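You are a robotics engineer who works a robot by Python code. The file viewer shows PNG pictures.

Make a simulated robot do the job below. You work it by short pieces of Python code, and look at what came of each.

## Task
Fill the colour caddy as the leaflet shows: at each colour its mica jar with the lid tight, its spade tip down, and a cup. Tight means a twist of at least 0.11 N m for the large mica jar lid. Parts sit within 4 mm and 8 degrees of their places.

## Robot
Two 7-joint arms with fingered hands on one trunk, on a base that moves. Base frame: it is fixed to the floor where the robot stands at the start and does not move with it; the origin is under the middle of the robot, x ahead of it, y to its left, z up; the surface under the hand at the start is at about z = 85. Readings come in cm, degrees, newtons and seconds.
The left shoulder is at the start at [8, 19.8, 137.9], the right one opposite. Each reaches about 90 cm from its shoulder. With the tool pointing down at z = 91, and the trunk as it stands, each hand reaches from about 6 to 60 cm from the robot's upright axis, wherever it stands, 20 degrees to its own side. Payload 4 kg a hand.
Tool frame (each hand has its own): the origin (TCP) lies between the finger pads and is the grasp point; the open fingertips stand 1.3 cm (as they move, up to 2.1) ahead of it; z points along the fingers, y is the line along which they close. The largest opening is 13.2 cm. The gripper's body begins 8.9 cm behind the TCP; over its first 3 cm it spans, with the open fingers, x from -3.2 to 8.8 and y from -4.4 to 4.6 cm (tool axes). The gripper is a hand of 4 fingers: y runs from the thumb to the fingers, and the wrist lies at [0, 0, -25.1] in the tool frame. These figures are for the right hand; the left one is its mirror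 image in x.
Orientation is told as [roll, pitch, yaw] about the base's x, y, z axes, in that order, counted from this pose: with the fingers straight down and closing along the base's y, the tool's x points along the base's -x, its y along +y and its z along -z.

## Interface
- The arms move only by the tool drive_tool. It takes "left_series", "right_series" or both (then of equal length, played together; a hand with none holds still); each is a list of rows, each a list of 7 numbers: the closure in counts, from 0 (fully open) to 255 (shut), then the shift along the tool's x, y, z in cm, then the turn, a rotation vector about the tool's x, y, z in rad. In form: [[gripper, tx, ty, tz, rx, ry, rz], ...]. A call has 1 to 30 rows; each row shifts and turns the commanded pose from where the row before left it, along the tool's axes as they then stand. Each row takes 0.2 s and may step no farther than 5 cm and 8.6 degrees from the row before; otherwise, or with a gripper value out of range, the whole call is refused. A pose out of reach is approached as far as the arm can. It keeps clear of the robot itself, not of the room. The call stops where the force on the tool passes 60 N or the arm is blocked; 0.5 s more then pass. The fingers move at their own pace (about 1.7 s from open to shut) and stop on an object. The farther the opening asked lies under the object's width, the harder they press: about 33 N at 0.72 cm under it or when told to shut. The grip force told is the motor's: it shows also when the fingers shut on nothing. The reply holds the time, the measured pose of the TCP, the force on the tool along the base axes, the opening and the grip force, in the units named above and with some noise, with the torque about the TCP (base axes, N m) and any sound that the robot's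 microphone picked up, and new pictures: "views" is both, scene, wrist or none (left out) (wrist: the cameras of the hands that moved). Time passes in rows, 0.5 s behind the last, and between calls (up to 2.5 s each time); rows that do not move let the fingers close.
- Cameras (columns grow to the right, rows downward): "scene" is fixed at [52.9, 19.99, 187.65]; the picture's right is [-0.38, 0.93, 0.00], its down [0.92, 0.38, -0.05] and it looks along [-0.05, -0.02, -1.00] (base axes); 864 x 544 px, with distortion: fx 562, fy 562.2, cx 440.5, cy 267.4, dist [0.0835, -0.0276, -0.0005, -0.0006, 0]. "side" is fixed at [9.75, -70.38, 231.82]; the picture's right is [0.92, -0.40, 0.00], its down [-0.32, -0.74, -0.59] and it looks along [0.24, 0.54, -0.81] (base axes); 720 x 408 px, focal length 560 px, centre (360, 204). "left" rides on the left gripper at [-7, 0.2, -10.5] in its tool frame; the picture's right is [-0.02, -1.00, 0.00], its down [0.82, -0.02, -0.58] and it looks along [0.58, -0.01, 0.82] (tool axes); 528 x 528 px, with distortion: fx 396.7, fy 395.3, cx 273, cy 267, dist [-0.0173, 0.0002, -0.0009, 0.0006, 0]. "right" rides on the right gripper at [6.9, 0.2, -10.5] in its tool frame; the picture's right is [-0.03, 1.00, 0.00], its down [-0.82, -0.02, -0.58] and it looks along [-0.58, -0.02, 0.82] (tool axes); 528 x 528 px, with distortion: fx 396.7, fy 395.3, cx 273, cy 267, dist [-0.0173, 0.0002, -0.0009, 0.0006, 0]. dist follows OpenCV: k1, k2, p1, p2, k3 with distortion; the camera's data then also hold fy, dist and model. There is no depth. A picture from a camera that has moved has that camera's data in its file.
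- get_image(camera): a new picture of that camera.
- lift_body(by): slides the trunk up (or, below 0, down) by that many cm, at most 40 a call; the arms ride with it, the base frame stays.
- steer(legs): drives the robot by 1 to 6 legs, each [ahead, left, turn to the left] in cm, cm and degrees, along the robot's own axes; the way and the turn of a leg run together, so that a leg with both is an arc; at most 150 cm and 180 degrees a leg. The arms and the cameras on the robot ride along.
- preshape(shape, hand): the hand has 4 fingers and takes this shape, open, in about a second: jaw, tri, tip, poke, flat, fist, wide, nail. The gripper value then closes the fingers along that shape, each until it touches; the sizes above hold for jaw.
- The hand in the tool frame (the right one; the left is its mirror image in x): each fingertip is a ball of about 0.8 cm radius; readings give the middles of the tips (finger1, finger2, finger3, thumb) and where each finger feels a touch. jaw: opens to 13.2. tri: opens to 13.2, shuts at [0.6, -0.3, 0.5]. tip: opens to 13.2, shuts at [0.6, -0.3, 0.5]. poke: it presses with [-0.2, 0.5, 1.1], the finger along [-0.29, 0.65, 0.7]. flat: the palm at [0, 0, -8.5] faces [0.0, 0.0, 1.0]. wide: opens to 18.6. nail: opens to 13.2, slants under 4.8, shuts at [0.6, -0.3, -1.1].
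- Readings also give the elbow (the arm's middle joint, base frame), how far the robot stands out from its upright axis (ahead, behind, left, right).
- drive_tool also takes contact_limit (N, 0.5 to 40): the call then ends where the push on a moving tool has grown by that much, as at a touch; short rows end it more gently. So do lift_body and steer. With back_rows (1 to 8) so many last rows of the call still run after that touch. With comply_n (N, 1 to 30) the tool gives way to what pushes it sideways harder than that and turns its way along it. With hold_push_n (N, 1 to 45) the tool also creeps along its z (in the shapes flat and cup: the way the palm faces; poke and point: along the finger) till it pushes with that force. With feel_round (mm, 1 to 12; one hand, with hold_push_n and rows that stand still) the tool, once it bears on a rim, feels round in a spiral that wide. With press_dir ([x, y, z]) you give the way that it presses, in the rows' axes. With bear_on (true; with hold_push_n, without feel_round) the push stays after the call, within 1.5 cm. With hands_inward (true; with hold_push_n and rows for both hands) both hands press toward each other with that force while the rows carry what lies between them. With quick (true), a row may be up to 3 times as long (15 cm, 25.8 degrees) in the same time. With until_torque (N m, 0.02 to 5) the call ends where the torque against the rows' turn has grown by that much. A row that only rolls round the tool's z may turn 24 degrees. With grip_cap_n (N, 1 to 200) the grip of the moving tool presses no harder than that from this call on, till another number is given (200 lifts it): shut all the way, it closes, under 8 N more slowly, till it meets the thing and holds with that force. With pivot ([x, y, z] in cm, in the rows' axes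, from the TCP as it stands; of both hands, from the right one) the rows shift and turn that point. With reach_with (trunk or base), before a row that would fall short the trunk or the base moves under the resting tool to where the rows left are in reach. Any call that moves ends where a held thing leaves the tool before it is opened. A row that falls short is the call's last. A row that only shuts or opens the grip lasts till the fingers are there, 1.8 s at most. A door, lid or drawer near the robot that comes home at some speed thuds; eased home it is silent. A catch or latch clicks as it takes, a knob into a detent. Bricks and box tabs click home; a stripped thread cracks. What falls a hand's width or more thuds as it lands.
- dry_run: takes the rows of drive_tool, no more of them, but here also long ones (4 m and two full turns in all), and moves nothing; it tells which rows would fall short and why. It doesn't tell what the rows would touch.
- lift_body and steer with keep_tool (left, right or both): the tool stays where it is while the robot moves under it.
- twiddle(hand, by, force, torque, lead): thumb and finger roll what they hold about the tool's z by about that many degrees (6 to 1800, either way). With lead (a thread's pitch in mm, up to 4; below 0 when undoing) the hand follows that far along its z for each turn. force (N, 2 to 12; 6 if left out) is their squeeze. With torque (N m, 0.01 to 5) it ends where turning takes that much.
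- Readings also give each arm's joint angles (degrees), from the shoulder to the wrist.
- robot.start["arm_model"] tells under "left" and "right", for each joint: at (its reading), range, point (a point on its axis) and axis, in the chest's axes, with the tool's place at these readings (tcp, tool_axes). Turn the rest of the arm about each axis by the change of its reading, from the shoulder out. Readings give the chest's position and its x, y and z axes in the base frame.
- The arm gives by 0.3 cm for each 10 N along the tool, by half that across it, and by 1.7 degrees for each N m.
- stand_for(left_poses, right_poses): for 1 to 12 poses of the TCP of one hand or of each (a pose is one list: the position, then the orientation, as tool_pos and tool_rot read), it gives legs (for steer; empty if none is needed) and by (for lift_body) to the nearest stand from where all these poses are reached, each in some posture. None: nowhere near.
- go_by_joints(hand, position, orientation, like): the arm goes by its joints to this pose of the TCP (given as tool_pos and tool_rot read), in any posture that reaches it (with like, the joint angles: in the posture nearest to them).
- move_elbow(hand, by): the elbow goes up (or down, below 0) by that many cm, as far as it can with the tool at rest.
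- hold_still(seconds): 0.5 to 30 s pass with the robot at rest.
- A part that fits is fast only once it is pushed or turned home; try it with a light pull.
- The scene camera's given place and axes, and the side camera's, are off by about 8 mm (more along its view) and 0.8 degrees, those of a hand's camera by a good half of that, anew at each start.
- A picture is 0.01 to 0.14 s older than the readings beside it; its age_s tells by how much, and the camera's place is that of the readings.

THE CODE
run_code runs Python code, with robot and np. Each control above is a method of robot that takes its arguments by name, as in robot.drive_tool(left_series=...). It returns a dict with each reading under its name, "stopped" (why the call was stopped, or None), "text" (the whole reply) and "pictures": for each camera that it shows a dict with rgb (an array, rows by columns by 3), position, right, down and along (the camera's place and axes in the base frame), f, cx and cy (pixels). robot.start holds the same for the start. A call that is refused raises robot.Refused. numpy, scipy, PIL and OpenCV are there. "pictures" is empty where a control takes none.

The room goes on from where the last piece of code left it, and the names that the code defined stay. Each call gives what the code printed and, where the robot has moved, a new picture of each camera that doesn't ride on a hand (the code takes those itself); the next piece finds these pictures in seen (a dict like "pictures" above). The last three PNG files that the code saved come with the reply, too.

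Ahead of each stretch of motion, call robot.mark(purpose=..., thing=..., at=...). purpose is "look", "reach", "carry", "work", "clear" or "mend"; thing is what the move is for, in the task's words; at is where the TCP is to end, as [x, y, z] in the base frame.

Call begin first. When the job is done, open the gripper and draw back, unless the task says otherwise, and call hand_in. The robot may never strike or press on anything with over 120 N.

Request:
begin()

```text
The code runs in /workdir/runs/start0.
t: 0.0
left_tool_pos: [38.79, 32.13, 98.74]
left_tool_rot: [0.0, 0.0, 0.0]
left_contact_force: [0.7, 0.0, 0.4]
left_ft_torque: [-0.01, 0.01, 0.03]
left_finger_gap: 13.16
left_finger_force: 0.0
left_shape: jaw
left_fingertips: [[-1.8, 7.45, 0.5], [1.84, 7.41, 0.51], [1.78, -7.35, 0.53], [-1.81, -7.45, 0.46]]
left_joint angles: [21.8, -42.0, 87.6, 65.6, 57.2, -144.4, 125.4]
left_elbow: [11.18, 20.71, 116.39]
right_tool_pos: [38.77, -2.59, 98.64]
right_tool_rot: [0.0, 0.1, 0.1]
right_contact_force: [0.2, 0.3, -0.2]
right_ft_torque: [0.02, 0.03, 0.01]
right_finger_gap: 13.23
right_finger_force: 0.0
right_shape: jaw
right_fingertips: [[1.79, 7.39, 0.56], [-1.78, 7.4, 0.46], [-1.79, -7.4, 0.46], [1.83, -7.45, 0.46]]
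right_joint angles: [-29.2, -26.3, 68.2, 76.1, 106.2, 163.5, 45.3]
right_elbow: [13.47, -16.49, 112.59]
trunk travel left (down, up): [-78.8, 5.2]
robot x, y, heading: [0.05, 0.11, 0.0]
stands out: [48.3, 27.5, 40.4, 31.1]
chest position: [0.09, 0.08, 137.94]
chest axes: [[1.0, 0.0, -0.0013], [0.0, 1.0, -0.0005], [0.0013, 0.0005, 1.0]]
at 0 s; pictures: scene, side
```

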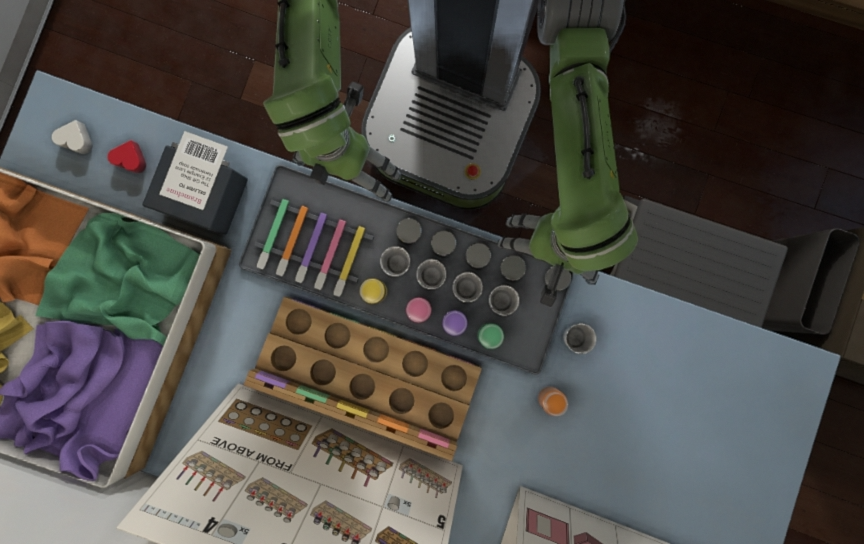

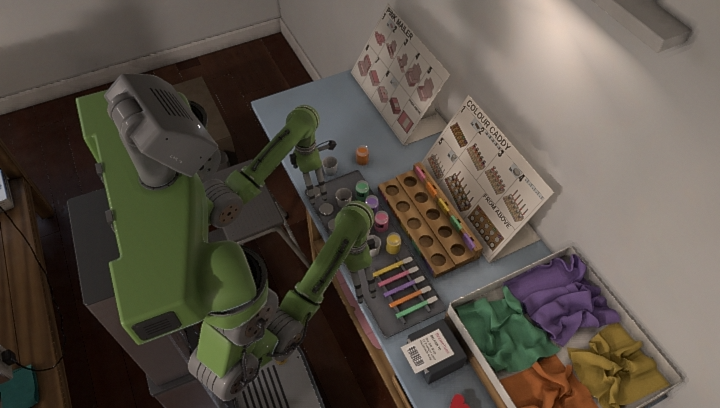

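```python
from PIL import Image
import cv2, json
st=robot.start
print(st.keys())
for k,v in st['pictures'].items(): print(k,{a:b for a,b in v.items() if a!='rgb'})
print(st['arm_model'])
def sv(p,name,box=None,s=1):
    im=Image.fromarray(p['rgb'] if isinstance(p,dict) else p)
    if box: im=im.crop(box)
    if s!=1: im=im.resize((int(im.width*s),int(im.height*s)),Image.BICUBIC)
    im.save(name)
L0=robot.get_image(camera='left'); R0=robot.get_image(camera='right')
print(L0.keys())
print({a:b for a,b in L0.items() if a not in('rgb','pictures')})
```

```text
dict_keys(['stopped', 'text', 't', 'left_tool_pos', 'left_tool_rot', 'left_contact_force', 'left_ft_torque', 'left_finger_gap', 'left_finger_force', 'left_shape', 'left_fingertips', 'left_joint angles', 'left_elbow', 'right_tool_pos', 'right_tool_rot', 'right_contact_force', 'right_ft_torque', 'right_finger_gap', 'right_finger_force', 'right_shape', 'right_fingertips', 'right_joint angles', 'right_elbow', 'trunk travel left (down, up)', 'robot x, y, heading', 'stands out', 'chest position', 'chest axes', 'pictures', 'arm_model'])
scene {'position': array([ 52.9 ,  19.99, 187.65]), 'right': array([-0.3784,  0.9256,  0.    ]), 'down': array([ 0.9243,  0.3779, -0.0532]), 'along': array([-0.0493, -0.0201, -0.9986]), 'f': 562.0, 'cx': 440.5, 'cy': 267.4, 'fy': 562.2, 'dist': array([ 0.0835, -0.0276, -0.0005, -0.0006,  0.    ]), 'model': 'radial', 'age_s': 0.053}
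right {'position': array([ 31.78,  -2.4 , 109.15]), 'right': array([ 2.540e-02,  9.997e-01, -1.000e-04]), 'down': array([ 0.8164, -0.0207,  0.5771]), 'along': array([ 0.577 , -0.0148, -0.8166]), 'f': 396.7, 'cx': 273.0, 'cy': 267.0, 'fy': 395.3, 'dist': array([-0.0173,  0.0002, -0.0009,  0.0006,  0.    ]), 'model': 'radial', 'age_s': 0.021}
left {'position': array([ 45.89,  32.38, 109.07]), 'right': array([ 0.0235, -0.9997, -0.0019]), 'down': array([-0.8171, -0.0203,  0.5762]), 'along': array([-0.5762, -0.0121, -0.8173]), 'f': 396.7, 'cx': 273.0, 'cy': 267.0, 'fy': 395.3, 'dist': array([-0.0173,  0.0002, -0.0009,  0.0006,  0.    ]), 'model': 'radial', 'age_s': 0.045}
side {'position': array([  9.75, -70.38, 231.82]), 'right': array([ 0.9161, -0.4011,  0.    ]), 'down': array([-0.3248, -0.7418, -0.5868]), 'along': array([ 0.2353,  0.5375, -0.8098]), 'f': 560.5, 'cx': 360.0, 'cy': 204.0, 'age_s': 0.041}
{'left': {'at': [21.78, -42.03, 87.56, 65.64, 57.18, -144.35, 125.41], 'range': [[-107.0, 107.0], [-66.0, 124.0], [-26.0, 95.0], [2.0, 147.0], [-164.0, 164.0], [-164.0, 164.0], [-172.0, 172.0]], 'point': [[7.81, 19.67, 10.04], [7.83, 19.68, 0.03], [-2.6, 15.51, -12.46], [10.89, 20.9, -21.63], [20.55, 24.76, -21.45], [38.51, 31.93, -13.92], [38.53, 31.95, -20.92]], 'axis': [[-0.0013, -0.0005, 1.0], [0.371, -0.9286, 0.0], [0.371, -0.9286, 0.0], [0.371, -0.9286, 0.0], [-0.8655, -0.3457, -0.3625], [-0.5037, -0.7067, 0.4968], [-0.0028, -0.0027, 1.0]], 'slides': [False, False, False, False, False, False, False], 'tcp': [38.58, 32.0, -39.06], 'tool_axes': [[-1.0, 0.0008, -0.0028], [0.0008, 1.0, 0.0027], [0.0028, 0.0027, -1.0]]}, 'right': {'at': [-29.15, -26.34, 68.21, 76.1, 106.17, 163.49, 45.33], 'range': [[-107.0, 107.0], [-66.0, 124.0], [-26.0, 95.0], [2.0, 147.0], [-164.0, 164.0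], [-164.0, 164.0], [-172.0, 172.0]], 'point': [[7.81, -19.83, 10.02], [7.83, -19.83, 0.01], [1.34, -23.45, -15.05], [13.48, -16.68, -25.13], [22.49, -11.65, -23.72], [38.48, -2.73, -13.96], [38.49, -2.73, -20.96]], 'axis': [[0.0013, 0.0005, -1.0], [0.4871, -0.8733, 0.0001], [0.4871, -0.8733, 0.0001], [0.4871, -0.8733, 0.0001], [0.7707, 0.4299, 0.4703], [0.6097, 0.616, -0.4988], [0.0017, 0.0006, -1.0]], 'slides': [False, False, False, False, False, False, False], 'tcp': [38.52, -2.72, -39.09], 'tool_axes': [[-1.0, 0.0001, -0.0017], [0.0001, 1.0, 0.0006], [0.0017, 0.0006, -1.0]]}}
dict_keys(['stopped', 'text', 'taken', 'pictures'])
{'stopped': None, 'text': 'taken', 'taken': ''}
at 0 s; pictures: none, as the robot has not moved
```

```python
def gi(c): return robot.get_image(camera=c)['pictures'][c]
L0=L0['pictures']['left']; R0=R0['pictures']['right']
sv(L0,'l.png',s=1.5); sv(R0,'r.png',s=1.5)
def avg(c,n=8):
    ps=[gi(c) for _ in range(n)]
    p=dict(ps[-1]); p['rgb']=np.mean([q['rgb'].astype(float) for q in ps],0).round().astype(np.uint8); return p
S0=avg('scene'); D0=avg('side')
sv(D0,'d.png',(400,85,570,270),6)
```

```text
at 0 s; pictures: l.png, r.png, d.png
```

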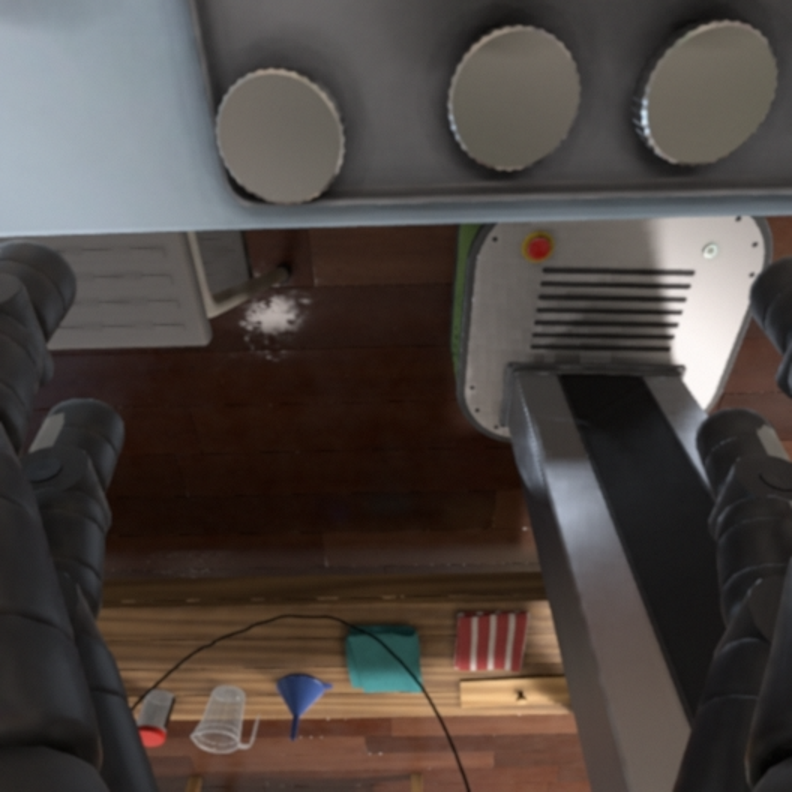

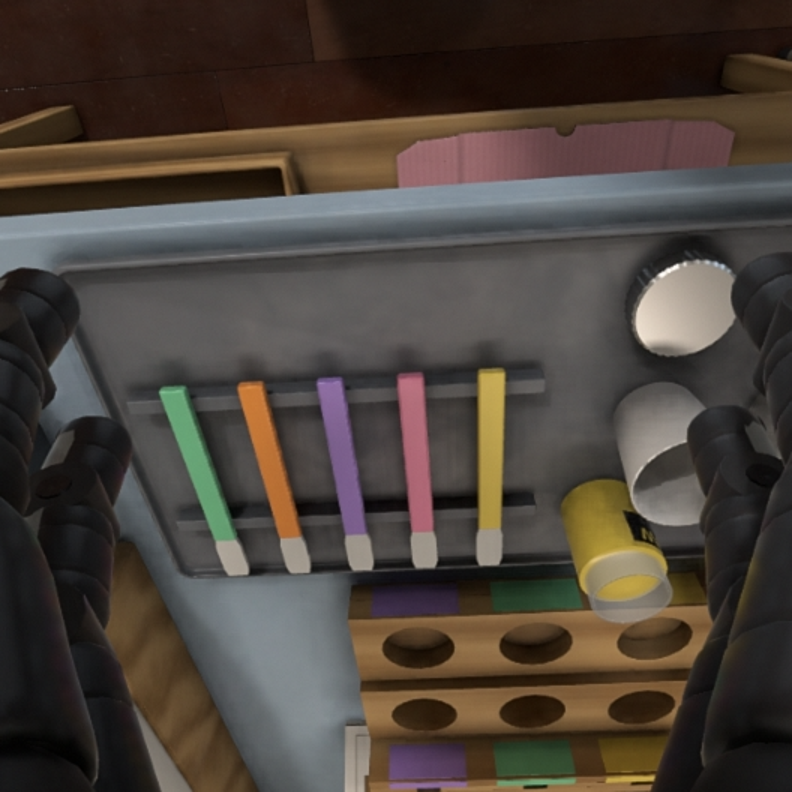

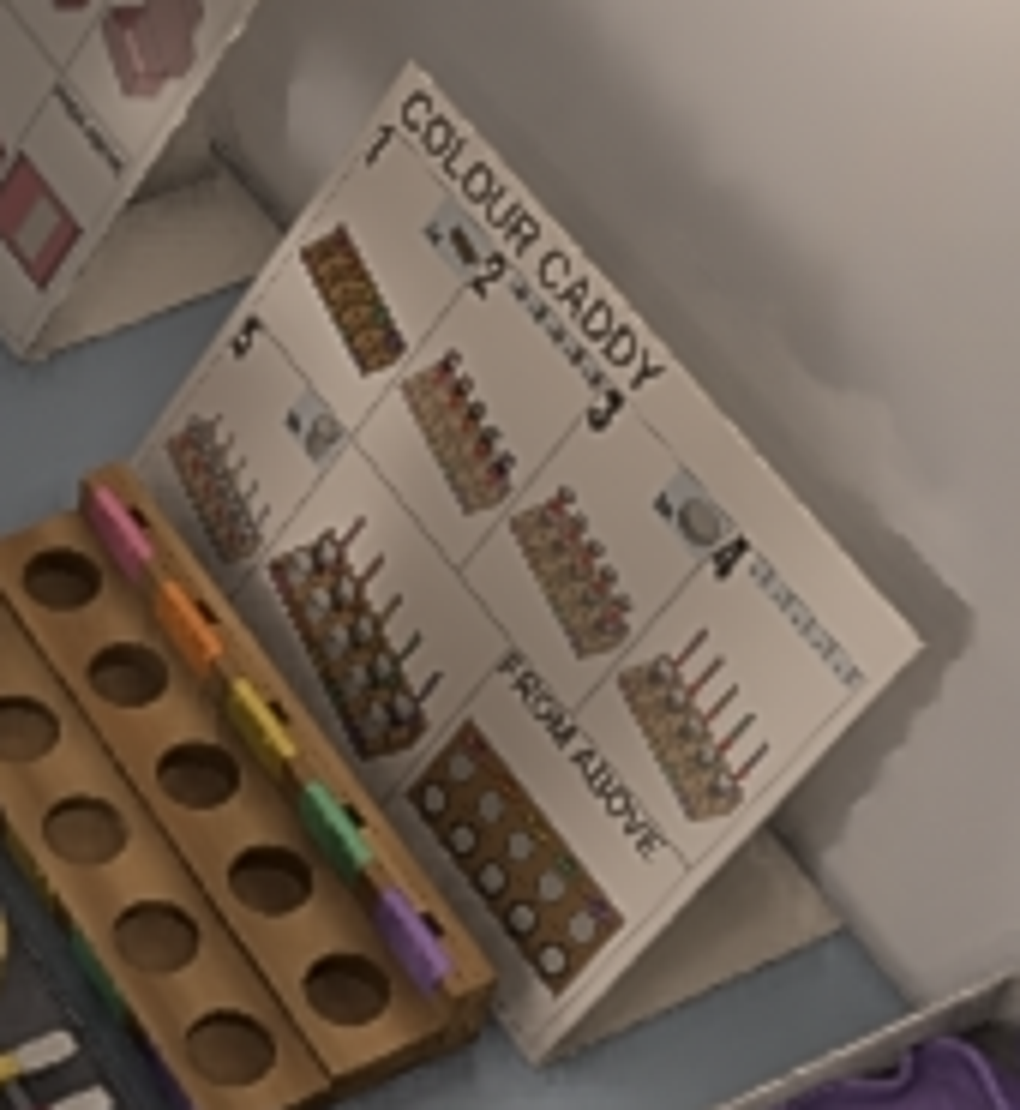

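```python
im=Image.fromarray(S0['rgb']).crop((110,370,480,544)).rotate(180).resize((370*4,174*4),Image.BICUBIC); im.save('a.png')
sv(S0,'b.png',(230,160,630,470),3.5)
sv(D0,'c.png',(290,120,500,340),5)
```

```text
at 0 s; pictures: a.png, b.png, c.png
```

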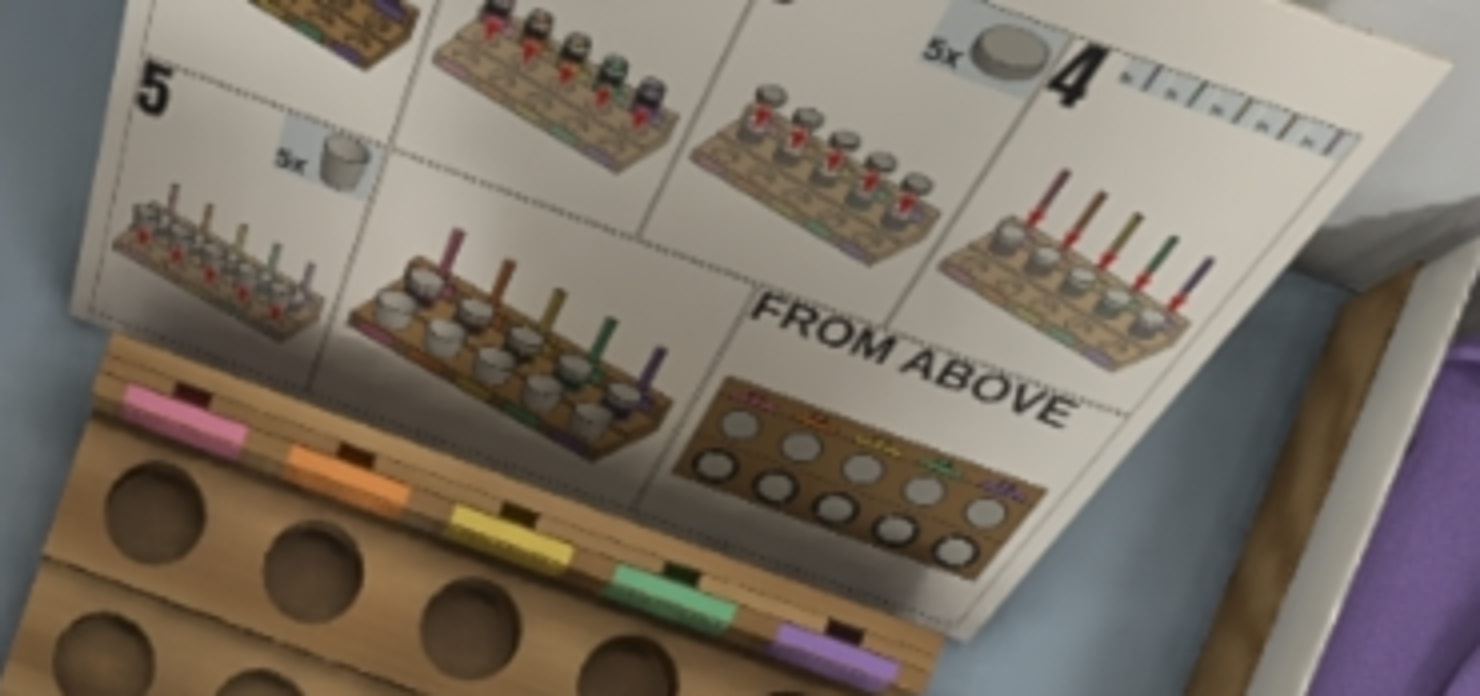

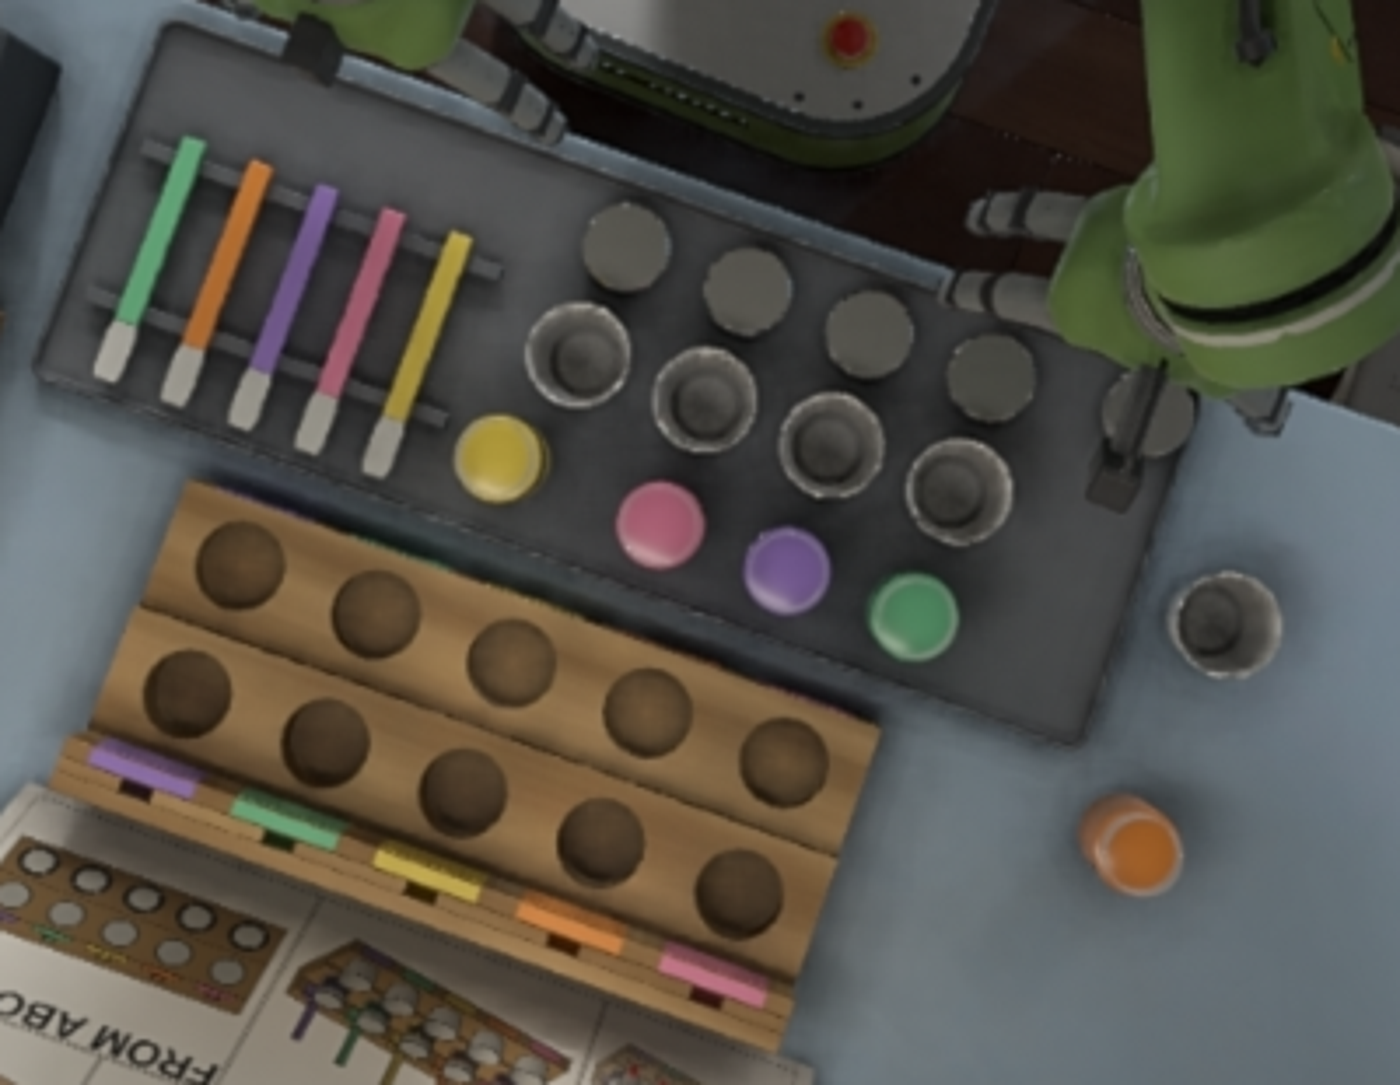

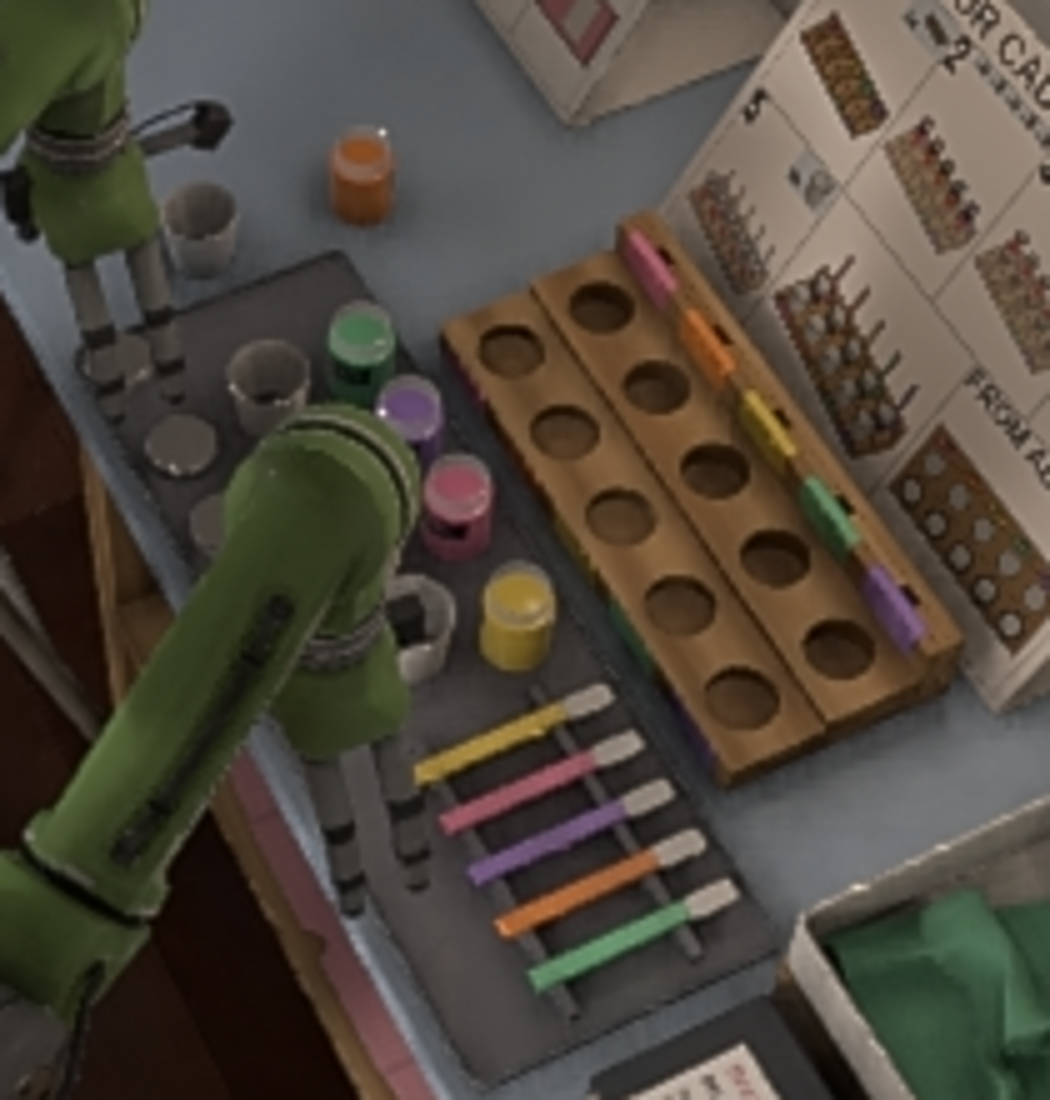

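```python
from scipy.spatial.transform import Rotation as Rot
from scipy.optimize import least_squares
np.set_printoptions(precision=2,suppress=True,linewidth=160)
def K(p): return np.array([[p['f'],0,p['cx']],[0,p.get('fy',p['f']),p['cy']],[0,0,1.]])
def Dd(p): return np.array(p.get('dist',np.zeros(5)),float)
def Rc(p):
    M=np.array([p['right'],p['down'],p['along']],float); u,_,v=np.linalg.svd(M); return u@v
def proj(p,X):
    X=np.atleast_2d(np.array(X,float)); Y=(X-p['position'])@Rc(p).T
    x=Y[:,0]/Y[:,2]; y=Y[:,1]/Y[:,2]; k1,k2,p1,p2,k3=Dd(p); r2=x*x+y*y
    c=1+k1*r2+k2*r2*r2+k3*r2**3
    xd=x*c+2*p1*x*y+p2*(r2+2*x*x); yd=y*c+p1*(r2+2*y*y)+2*p2*x*y
    return np.c_[p['f']*xd+p['cx'],p.get('fy',p['f'])*yd+p['cy']]
def ray(p,uv):
    n=cv2.undistortPoints(np.array(uv,float).reshape(-1,1,2),K(p),Dd(p)).reshape(-1,2)
    d=np.c_[n,np.ones(len(n))]@Rc(p); return d/np.linalg.norm(d,axis=1)[:,None]
def onz(p,uv,z):
    d=ray(p,uv); t=(z-p['position'][2])/d[:,2]; return p['position']+d*t[:,None]
def tri(obs):
    A=np.zeros((3,3)); b=np.zeros(3)
    for p,uv in obs:
        d=ray(p,uv)[0]; M=np.eye(3)-np.outer(d,d); A+=M; b+=M@p['position']
    X=np.linalg.solve(A,b); return X,[ (proj(p,X)[0]-uv).round(1) for p,uv in obs]
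def z2p(uv,o,s): return (np.array(uv,float)+.5)/s-.5+np.array(o)
L0=avg('left'); R0=avg('right')
b=lambda x,y:z2p((x,y),(230,160),3.5); c=lambda x,y:z2p((x,y),(290,120),5); r=lambda x,y:z2p((x,y),(0,0),1.5)
pts={
'tipY':[(S0,b(374,476)),(D0,c(611,692)),(R0,r(489,565))],
'tipG':[(S0,b(104,379)),(D0,c(734,892)),(R0,r(237,574))],
'endY':[(S0,b(461,235)),(D0,c(417,772)),(R0,r(491,370))],
'endG':[(S0,b(195,141)),(D0,c(533,979)),(R0,r(173,388))],
'f0':[(S0,b(240,565)),(D0,c(742,697)),(R0,r(418,648))],
'f1':[(S0,b(376,614)),(D0,c(680,604)),(R0,r(535,643))],
'f4':[(S0,b(784,762)),(D0,c(512,351))],
'b0':[(S0,b(187,693)),(D0,c(838,648)),(R0,r(424,714))],
'b1':[(S0,b(326,743)),(D0,c(775,558)),(R0,r(532,711))],
'b4':[(S0,b(738,894)),(D0,c(602,307))],
'jarY':[(S0,b(497,460)),(D0,c(520,592)),(R0,r(630,589))],
'jarO':[(S0,b(1141,853)),(D0,c(362,153))],
'jarG':[(S0,b(913,617)),(D0,c(361,331))],
'cup4':[(S0,b(1226,625)),(D0,c(200,213))],
'cup3':[(S0,b(959,491)),(D0,c(269,376))],
'lid3':[(S0,b(992,378)),(D0,c(180,444)),(L0,r(516,97))],
'lid0':[(S0,b(626,247)),(R0,r(685,305))],
'slot0':[(S0,b(136,790)),(D0,c(912,590))],
'slot4':[(S0,b(706,999)),(D0,c(667,255))],
}
for k,o in pts.items(): print(k,*tri(o))
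```

```text
tipY [59.23  1.98 86.14] [array([-2. , -3.5]), array([ 2.4, -1.7]), array([ 5.4, -6.4])]
tipG [ 59.65 -12.71  86.26] [array([-2.1, -4.6]), array([ 2.4, -1.8]), array([ 6.6, -5.5])]
endY [46.16  1.48 85.82] [array([-1.1, -2.4]), array([ 2.4, -0.4]), array([ 7.6, -5.7])]
endG [ 46.62 -13.13  86.23] [array([-1.6, -4.2]), array([ 2.3, -1. ]), array([ 8.7, -4.4])]
f0 [65.68 -2.22 87.49] [array([-1.6, -4.1]), array([ 2.4, -1.3]), array([ 5.7, -4.4])]
f1 [65.43  5.09 87.4 ] [array([-1.4, -3.8]), array([ 2.5, -1.3]), array([ 5.5, -4.7])]
f4 [64.81 27.82 85.21] [array([ 2.1, -2.1]), array([ 1.6, -0.1])]
b0 [72.28 -1.93 88.35] [array([-1.3, -4.6]), array([ 2.5, -1.4]), array([ 5.3, -3.9])]
b1 [72.04  5.36 88.28] [array([-1.6, -4.4]), array([ 2.6, -1.7]), array([ 4.8, -4.8])]
b4 [71.58 28.08 86.22] [array([ 2.3, -2.7]), array([ 1.8, -0.2])]
jarY [55.94  8.15 90.47] [array([-1.3, -3.4]), array([ 2.6, -1.6]), array([ 5.1, -7.3])]
jarO [61.95 45.9  87.27] [array([ 2.1, -1.9]), array([1.4, 0.1])]
jarG [55.32 30.88 88.57] [array([ 2.3, -2.1]), array([1.7, 0.1])]
cup4 [49.86 45.88 86.62] [array([ 1.8, -1.4]), array([1.2, 0.2])]
cup3 [48.67 30.77 87.38] [array([ 1.9, -1.6]), array([1.4, 0.1])]
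lid3 [42.36 29.43 85.62] [array([-2.5, -4.3]), array([ 2.7, -0.8]), array([-16.7,   6.3])]
lid0 [43.84  9.78 84.88] [array([-0.8,  0.3]), array([ 2.1, -1.6])]
slot0 [77.19 -1.24 90.17] [array([ 2.3, -2.6]), array([ 1.8, -0.5])]
slot4 [76.22 28.29 89.18] [array([ 2.4, -2.9]), array([ 1.9, -0.3])]
at 0 s; pictures: none, as the robot has not moved
```

```python
R00=np.diag([-1.,1,-1])
def rpy2R(e): return Rot.from_euler('xyz',e,degrees=True).as_matrix()@R00
def R2rpy(R): return Rot.from_matrix(R@R00.T).as_euler('xyz',degrees=True)
def pose(rd,h): return np.array(rd[h+'_tool_pos'],float),rpy2R(rd[h+'_tool_rot'])
def avg(c,n=8):
    ps=[gi(c) for _ in range(n)]
    p=dict(ps[-1]); p['rgb']=np.mean([q['rgb'].astype(float) for q in ps],0).round().astype(np.uint8)
    for k in ('position','right','down','along'): p[k]=np.mean([q[k] for q in ps],0)
    p['spread']=np.std([q['position'] for q in ps],0); p['cam']=c
    return p
L0=avg('left',12); R0=avg('right',12); S0=avg('scene',12); D0=avg('side',12)
print(L0['position'],L0['spread'],R0['position'],R0['spread'])
for h,p in (('left',L0),('right',R0)):
    t,R=pose(st,h); print(h,(p['position']-t)@R, np.round(Rc(p)@R,4).tolist())
def sphere_sil(p,C,r,n=40):
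    d=C-p['position']; D=np.linalg.norm(d); d/=D
    u=np.cross(d,[0.3,0.5,0.1]); u/=np.linalg.norm(u); v=np.cross(d,u)
    a=np.linspace(0,2*np.pi,n,endpoint=False); rr=r*np.sqrt(1-r*r/D/D)
    return C-d*r*r/D+rr*(np.outer(np.cos(a),u)+np.outer(np.sin(a),v))
def overlay(p,curves,name,box=None,s=2,gam=1.0,dots=True):
    im=p['rgb']
    if gam!=1: im=(255*(im/255.)**gam).astype(np.uint8)
    if box is None: box=(0,0,im.shape[1],im.shape[0])
    im=np.array(Image.fromarray(im).crop(box).resize((int((box[2]-box[0])*s),int((box[3]-box[1])*s)),Image.BICUBIC))
    for X in curves:
        X=np.atleast_2d(X)
        uv=proj(p,X) if X.shape[1]==3 else X
        for q in uv:
            q=(q-np.array(box[:2])+.5)*s-.5
            if np.all(np.abs(q)<5000): cv2.circle(im,(int(round(q[0]*16)),int(round(q[1]*16))),16,(255,0,0) if X.shape[1]==3 else (0,255,0),-1,cv2.LINE_AA,4)
    if name: Image.fromarray(im).save(name)
    return im
tips={}
for h in('left','right'):
    t,R=pose(st,h); tips[h]=[t+R@np.array([sx*1.8,sy*7.4,.5]) for sx,sy in((1,1),(-1,1),(-1,-1),(1,-1))]
a1=overlay(R0,[sphere_sil(R0,C,.8) for C in tips['right']],None,(0,140,528,360),2.5,.6)
a2=overlay(L0,[sphere_sil(L0,C,.8) for C in tips['left']],None,(0,140,528,360),2.5,.6)
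Image.fromarray(np.vstack([a1,a2])).save('a.png')
al=tips['left']+tips['right']
overlay(S0,[sphere_sil(S0,C,.8,12) for C in al],'b.png',(300,140,620,310),4,.7)
overlay(D0,[sphere_sil(D0,C,.8,12) for C in al],'c.png',(290,150,420,320),6,.7)
```

```text
[ 45.89  32.38 109.07] [0. 0. 0.] [ 31.78  -2.4  109.15] [0. 0. 0.]
left [ -7.1    0.25 -10.33] [[-0.0235, -0.9997, 0.0019], [0.817, -0.0203, -0.5762], [0.5761, -0.012, 0.8173]]
right [  7.01   0.2  -10.5 ] [[-0.0272, 0.9996, 0.0001], [-0.8153, -0.0221, -0.5786], [-0.5784, -0.0158, 0.8156]]
at 0 s; pictures: a.png, b.png, c.png
```

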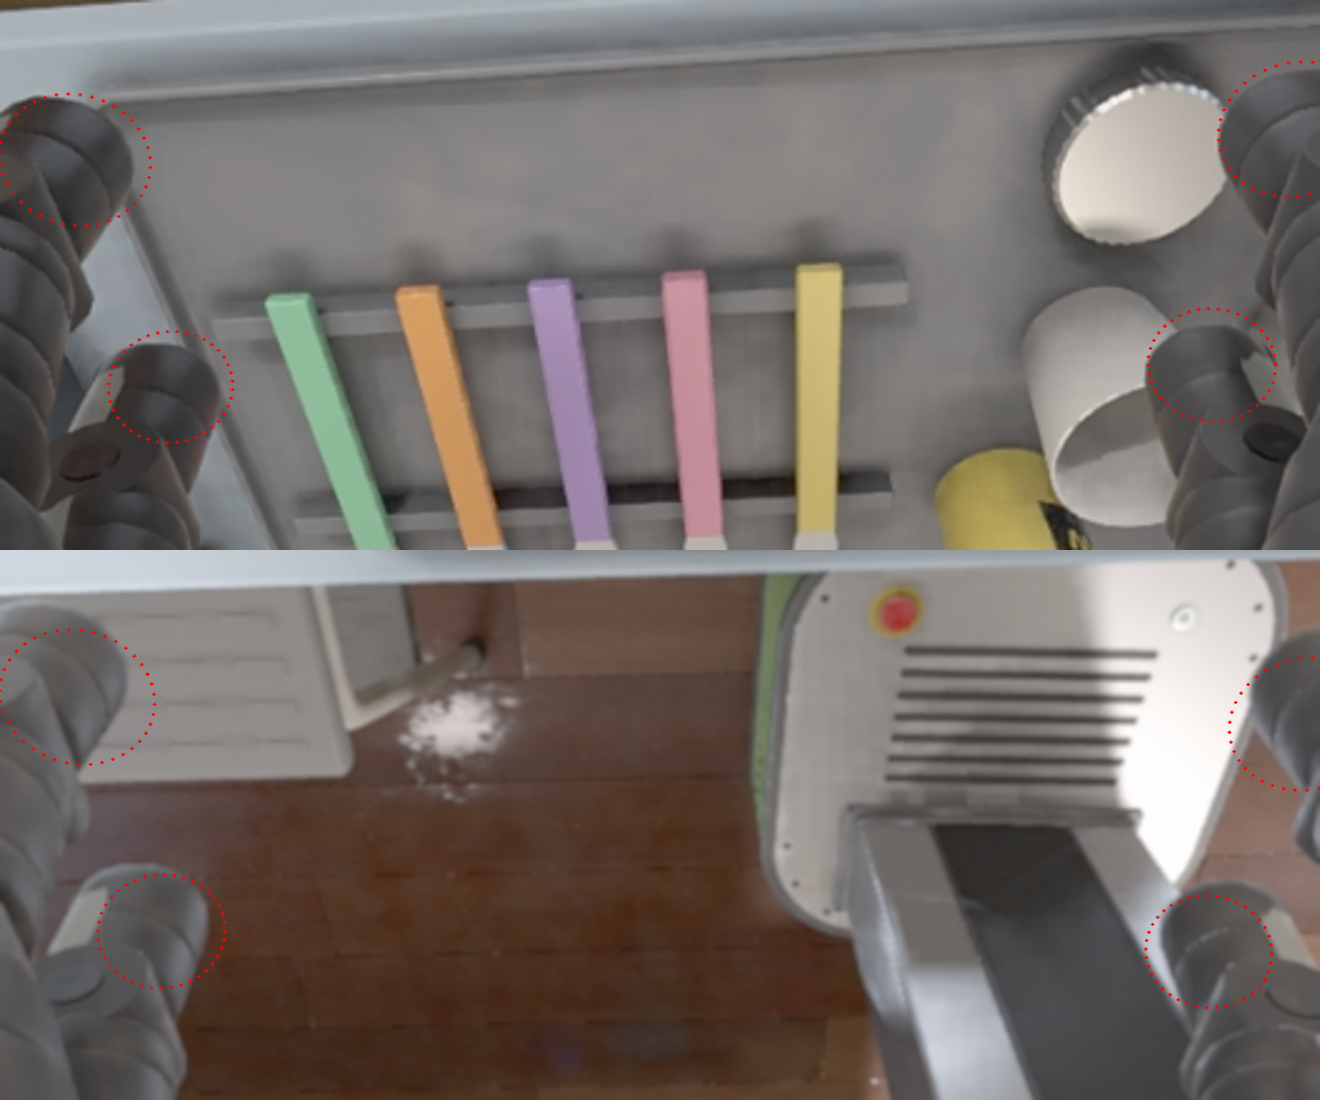

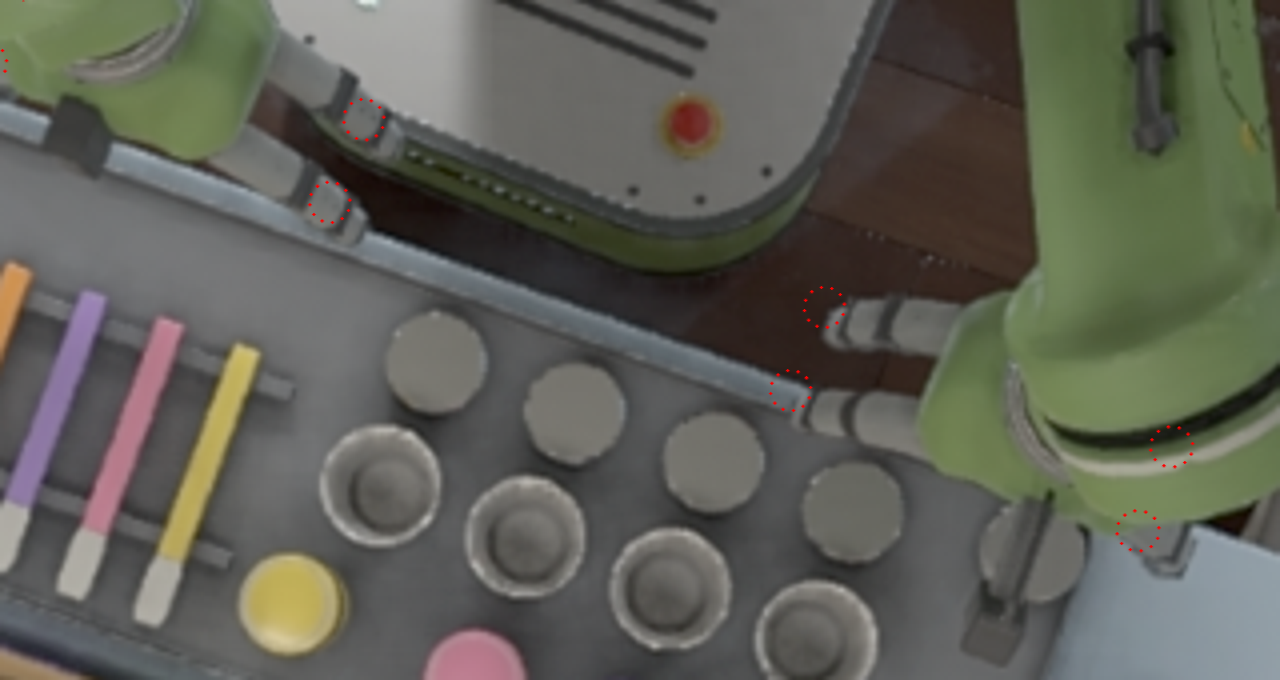

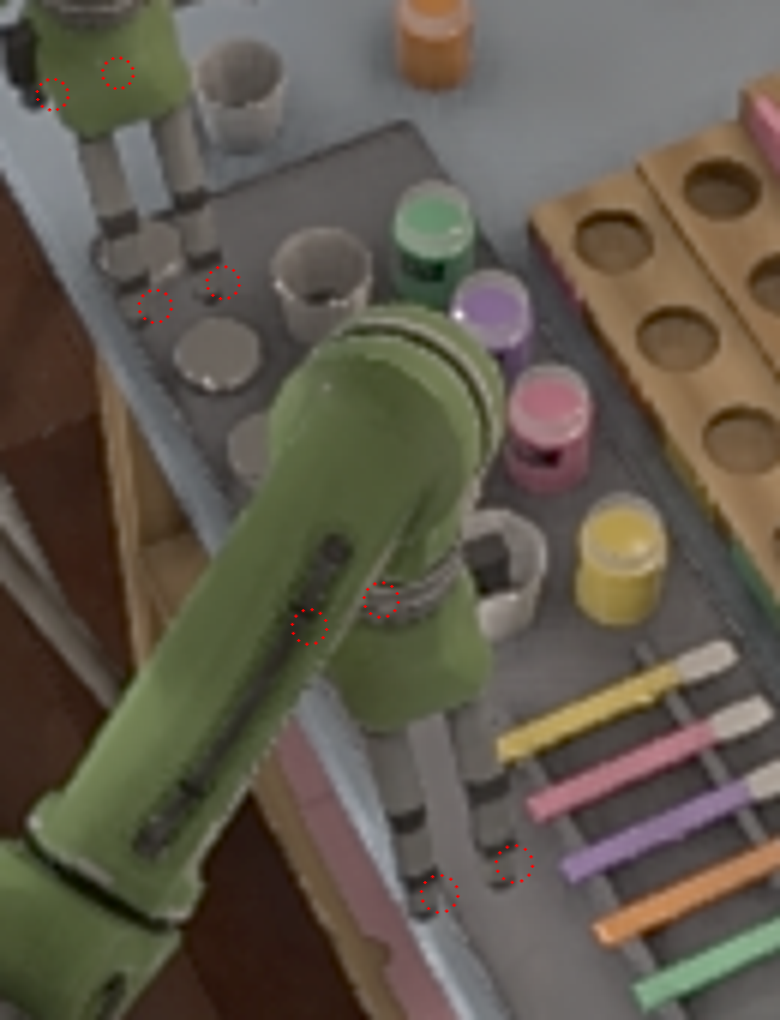

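```python
CAMS=['scene','side','left','right']
cal={c_:np.zeros(6) for c_ in CAMS}   # shift (cam axes), rotvec deg (cam axes)
def cor(p,x=None):
    x=cal[p['cam']] if x is None else x
    M=Rc(p); q=dict(p); q['position']=p['position']+x[:3]@M
    M2=Rot.from_rotvec(np.radians(x[3:])).as_matrix().T@M
    q['right'],q['down'],q['along']=M2; return q
V={'S0':S0,'D0':D0,'L0':L0,'R0':R0}
l=r
P={
'tipY':[('S0',b(374,476)),('D0',c(611,692)),('R0',r(489,565))],
'tipG':[('S0',b(104,379)),('D0',c(734,892)),('R0',r(237,574))],
'endY':[('S0',b(461,235)),('D0',c(417,768)),('R0',r(491,373))],
'endG':[('S0',b(195,141)),('D0',c(533,975)),('R0',r(173,391))],
'f0':[('S0',b(240,565)),('D0',c(742,697)),('R0',r(418,648))],
'f1':[('S0',b(376,614)),('D0',c(680,604)),('R0',r(535,643))],
'f2':[('S0',b(511,663)),('D0',c(621,516)),('R0',r(654,638))],
'f3':[('S0',b(648,712)),('D0',c(565,432))],
'f4':[('S0',b(784,762)),('D0',c(512,351))],
'b0':[('S0',b(187,693)),('D0',c(838,648)),('R0',r(424,714))],
'b1':[('S0',b(326,743)),('D0',c(775,558)),('R0',r(532,711))],
'b2':[('S0',b(463,793)),('D0',c(715,471)),('R0',r(641,707))],
'b3':[('S0',b(601,843)),('D0',c(657,387))],
'b4':[('S0',b(738,894)),('D0',c(602,307))],
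'jY':[('S0',b(497,460)),('D0',c(520,592)),('R0',r(630,589))],
'jO':[('S0',b(1141,853)),('D0',c(362,153))],
'jG':[('S0',b(913,617)),('D0',c(361,331))],
'jP':[('S0',b(660,524)),('D0',c(459,484))],
'jV':[('S0',b(787,571)),('D0',c(409,406))],
'c4':[('S0',b(1226,625)),('D0',c(200,213))],
'c3':[('S0',b(959,491)),('D0',c(269,376))],
'c2':[('S0',b(832,445))],
'c1':[('S0',b(705,399))],
'c0':[('S0',b(578,355))],
'l4':[('S0',b(1149,412)),('L0',l(280,135))],
'l3':[('S0',b(992,378)),('D0',c(180,444)),('L0',l(516,97))],
'l2':[('S0',b(870,334)),('L0',l(710,92))],
'l1':[('S0',b(748,291))],
'l0':[('S0',b(626,247)),('R0',r(685,305))],
's0':[('S0',b(136,790)),('D0',c(912,590))],
's4':[('S0',b(706,999)),('D0',c(667,255))],
'estop':[('S0',b(850,37)),('L0',l(538,247))],
'led':[('S0',z2p((368,-2),(300,140),4)),('L0',l(710,250))],
}
# fingertip observations
tipobs=[]
sh={'right':{(1,-1):(-18,3),(-1,-1):(-13,12),(1,1):(1,11),(-1,1):(-2,17)},'left':{(-1,1):(-29,-26),(1,1):(-19,-10),(-1,-1):(20,-26),(1,-1):(14,-15)}}
for h,vn in(('right','R0'),('left','L0')):
    t,R=pose(st,h)
    for (sx,sy),d in sh[h].items():
        X=t+R@np.array([sx*1.8,sy*7.4,.5]); uv=proj(V[vn],X)[0]
        print(h,sx,sy,(uv-[0,140])*2.5)
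        tipobs.append((vn,X,uv+np.array(d)/2.5,2.0))
tl,Rl=pose(st,'left'); tr,Rr=pose(st,'right')
for (t,R,sx,sy,uv) in((tl,Rl,1,-1,(138,303)),(tl,Rl,-1,-1,(207,281)),(tr,Rr,1,-1,(424,897)),(tr,Rr,-1,-1,(498,868))):
    tipobs.append(('D0',t+R@np.array([sx*1.8,sy*7.4,.5]),z2p(uv,(290,150),6),1.0))
for (t,R,sx,sy,uv) in((tl,Rl,1,-1,(846,326)),(tl,Rl,-1,-1,(812,409)),(tr,Rr,1,1,(383,140)),(tr,Rr,-1,1,(347,223))):
    tipobs.append(('S0',t+R@np.array([sx*1.8,sy*7.4,.5]),z2p(uv,(300,140),4),1.2))
names=list(P); X0=[]
for k in names:
    X0.append(tri([(V[v],uv) for v,uv in P[k]])[0] if len(P[k])>1 else onz(S0,P[k][0][1],87)[0])
groups=[['f0','f1','f2','f3','f4'],['b0','b1','b2','b3','b4'],['jY','jG','jP','jV'],['c0','c1','c2','c3'],['l0','l1','l2','l3','l4'],['s0','s4'],['tipY','tipG'],['endY','endG']]
def res(x):
    C={c_:x[6*i:6*i+6] for i,c_ in enumerate(CAMS)}; X=dict(zip(names,x[24:].reshape(-1,3)))
    W={k:cor(v,C[v['cam']]) for k,v in V.items()}; o=[]
    for c_ in CAMS: o+=list(C[c_]/(np.array([.6,.6,.9,.6,.6,.6]) if c_ in('scene','side') else np.array([.3,.3,.4,.35,.35,.35])))
    for k in names:
        for v,uv in P[k]: o+=list((proj(W[v],X[k])[0]-uv)/(0.4 if v[0] in 'SD' else 1.0))
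    for v,Xt,uv,s in tipobs: o+=list((proj(W[v],Xt)[0]-uv)/s)
    for g in groups:
        z=np.array([X[k][2] for k in g]); o+=list((z-z.mean())/.02)
    return np.array(o)
so=least_squares(res,np.r_[np.zeros(24),np.ravel(X0)],loss='soft_l1')
cov=np.linalg.inv(so.jac.T@so.jac); sd=np.sqrt(np.diag(cov))
for i,c_ in enumerate(CAMS): cal[c_]=so.x[6*i:6*i+6]; print(c_,cal[c_],sd[6*i:6*i+6])
X=dict(zip(names,so.x[24:].reshape(-1,3)))
for i,k in enumerate(names): print(k,X[k],sd[24+3*i:27+3*i],[(v,(proj(cor(V[v]),X[k])[0]-uv).round(1).tolist()) for v,uv in P[k]])
for v,Xt,uv,s in tipobs: print(v,proj(cor(V[v]),Xt)[0]-uv)
```

```text
right 1 -1 [ 76.19 159.2 ]
right -1 -1 [170.92 385.61]
right 1 1 [1292.11  128.78]
right -1 1 [1208.92  363.74]
left -1 1 [ 78.66 146.54]
left 1 1 [161.82 379.91]
left -1 -1 [1302.5   173.45]
left 1 -1 [1206.02  400.19]
scene [-0.3   0.1   0.75  0.67 -0.33  0.08] [0.4  0.45 0.27 0.27 0.24 0.15]
side [-0.13  0.24  0.51  0.12  0.33  0.05] [0.52 0.55 0.54 0.19 0.17 0.2 ]
left [ 0.06  0.2   0.47 -0.09 -0.07  0.06] [0.09 0.07 0.05 0.26 0.29 0.19]
right [ 0.14 -0.13  0.19  0.05 -0.15 -0.08] [0.08 0.07 0.05 0.26 0.23 0.17]
tipY [58.91  1.48 86.72] [0.12 0.09 0.18] [('S0', [-0.3, 0.1]), ('D0', [-0.2, -0.4]), ('R0', [0.0, -0.8])]
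tipG [ 59.46 -13.03  86.72] [0.14 0.12 0.18] [('S0', [-0.2, -0.1]), ('D0', [0.1, -0.8]), ('R0', [0.1, -0.5])]
endY [45.89  0.89 86.97] [0.09 0.07 0.16] [('S0', [-0.1, 0.1]), ('D0', [-0.2, 1.0]), ('R0', [0.4, 0.3])]
endG [ 46.52 -13.37  86.97] [0.11 0.11 0.16] [('S0', [0.5, 0.1]), ('D0', [0.0, 0.2]), ('R0', [-0.6, 0.5])]
f0 [65.42 -2.69 87.83] [0.13 0.1  0.17] [('S0', [0.0, 0.1]), ('D0', [-0.1, 0.2]), ('R0', [-0.1, -0.2])]
f1 [65.11  4.51 87.83] [0.12 0.1  0.17] [('S0', [0.0, 0.0]), ('D0', [0.0, 0.2]), ('R0', [0.2, 0.2])]
f2 [64.81 11.69 87.83] [0.12 0.1  0.17] [('S0', [0.1, -0.0]), ('D0', [0.1, 0.1]), ('R0', [-0.1, 0.4])]
f3 [64.49 18.92 87.83] [0.11 0.1  0.17] [('S0', [-0.0, -0.0]), ('D0', [-0.1, -0.1])]
f4 [64.21 26.11 87.83] [0.11 0.11 0.17] [('S0', [-0.1, 0.0]), ('D0', [-0.2, -0.1])]
b0 [72.01 -2.42 88.62] [0.15 0.11 0.19] [('S0', [0.1, 0.0]), ('D0', [0.1, 0.1]), ('R0', [-0.1, 0.1])]
b1 [71.71  4.81 88.62] [0.14 0.11 0.19] [('S0', [-0.1, -0.1]), ('D0', [0.0, -0.2]), ('R0', [0.1, -0.2])]
b2 [71.43 12.   88.62] [0.13 0.11 0.19] [('S0', [-0.0, -0.0]), ('D0', [0.0, -0.1]), ('R0', [-0.0, -0.1])]
b3 [71.12 19.21 88.62] [0.13 0.11 0.19] [('S0', [-0.0, -0.0]), ('D0', [-0.0, -0.0])]
b4 [70.85 26.37 88.62] [0.13 0.12 0.19] [('S0', [0.0, 0.0]), ('D0', [0.0, 0.1])]
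jY [55.66  7.54 91.02] [0.1  0.08 0.14] [('S0', [0.1, -0.0]), ('D0', [0.1, -0.2]), ('R0', [-0.3, -0.2])]
jO [61.36 43.42 90.33] [0.12 0.17 0.37] [('S0', [0.0, -0.0]), ('D0', [0.0, 0.0])]
jG [55.05 29.11 91.02] [0.1  0.1  0.14] [('S0', [0.1, -0.1]), ('D0', [0.4, 0.1])]
jP [55.57 16.04 91.02] [0.1  0.09 0.14] [('S0', [-0.1, 0.0]), ('D0', [-0.2, -0.1])]
jV [55.32 22.62 91.02] [0.09 0.09 0.14] [('S0', [0.0, -0.1]), ('D0', [0.1, -0.1])]
c4 [49.66 43.46 89.64] [0.11 0.16 0.36] [('S0', [0.0, -0.0]), ('D0', [0.0, 0.0])]
c3 [48.53 29.01 89.91] [0.09 0.11 0.3 ] [('S0', [0.0, -0.0]), ('D0', [0.0, 0.0])]
c2 [48.79 22.39 89.91] [0.09 0.09 0.3 ] [('S0', [0.0, -0.0])]
c1 [49.05 15.73 89.91] [0.09 0.09 0.3 ] [('S0', [0.0, -0.0])]
c0 [49.41  9.09 89.91] [0.1  0.09 0.3 ] [('S0', [0.0, -0.0])]
l4 [40.97 36.82 86.36] [0.08 0.08 0.14] [('S0', [0.2, -0.0]), ('L0', [0.3, -0.1])]
l3 [42.35 28.72 86.36] [0.07 0.07 0.14] [('S0', [-0.2, -0.2]), ('D0', [0.5, 0.0]), ('L0', [-0.7, 0.0])]
l2 [42.67 22.13 86.36] [0.07 0.08 0.14] [('S0', [-0.2, 0.2]), ('L0', [-0.2, 0.3])]
l1 [42.94 15.53 86.36] [0.1  0.09 0.14] [('S0', [0.0, -0.0])]
l0 [43.13  8.87 86.36] [0.09 0.08 0.14] [('S0', [0.2, -0.3]), ('R0', [-0.1, 0.9])]
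s0 [76.51 -2.14 91.69] [0.17 0.13 0.28] [('S0', [-0.0, 0.2]), ('D0', [-0.4, 0.3])]
s4 [75.33 26.57 91.68] [0.15 0.13 0.28] [('S0', [-0.1, -0.0]), ('D0', [-0.1, -0.3])]
estop [13.53 12.75 23.33] [0.8  0.37 2.51] [('S0', [-0.0, 0.0]), ('L0', [-0.1, 0.1])]
led [ 14.15 -12.59  24.26] [0.63 0.59 1.82] [('S0', [0.0, -0.1]), ('L0', [0.1, -0.3])]
R0 [0.21 2.08]
R0 [-0.31 -0.87]
R0 [ 0.25 -0.81]
R0 [ 0.91 -2.26]
L0 [0.43 0.34]
L0 [-0.55 -1.46]
L0 [0.73 0.28]
L0 [0.59 0.49]
D0 [-0.15  0.91]
D0 [-0.28  0.64]
D0 [-0.11  0.06]
D0 [ 0.06 -0.12]
S0 [0.08 0.67]
S0 [0.11 0.88]
S0 [-0.17  0.3 ]
S0 [0.27 0.32]
at 0 s; pictures: none, as the robot has not moved
```

```python
def circ(C,rad,n=48,a0=0,a1=360):
    a=np.radians(np.linspace(a0,a1,n,endpoint=False)); return np.array(C)+rad*np.c_[np.cos(a),np.sin(a),0*a]
def at(C,z): return np.array([C[0],C[1],z])
Rv=cor(R0)
cs=[circ(X['jY'],1.9),circ(at(X['jY'],85.3),2.1),circ(at(X['jY'],89.9),2.1),circ(X['c0'],2.55),circ(at(X['c0'],85.3),2.0),circ(X['l0'],2.2),circ(at(X['l0'],85.3),2.2)]
cs+=[circ(X[k],2.25) for k in('f0','f1','f2','b0','b1','b2')]
overlay(Rv,cs,'a.png',(340,150,528,430),4.5,.8)
overlay(Rv,cs,'b.png',(220,370,480,528),5,.7)
Lv=cor(L0)
overlay(Lv,[circ(X[k],2.2) for k in('l2','l3','l4')]+[circ(at(X[k],85.3),2.2,24) for k in('l2','l3','l4')],'c.png',(130,0,528,160),3.5,.8)
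```

```text
at 0 s; pictures: a.png, b.png, c.png
```

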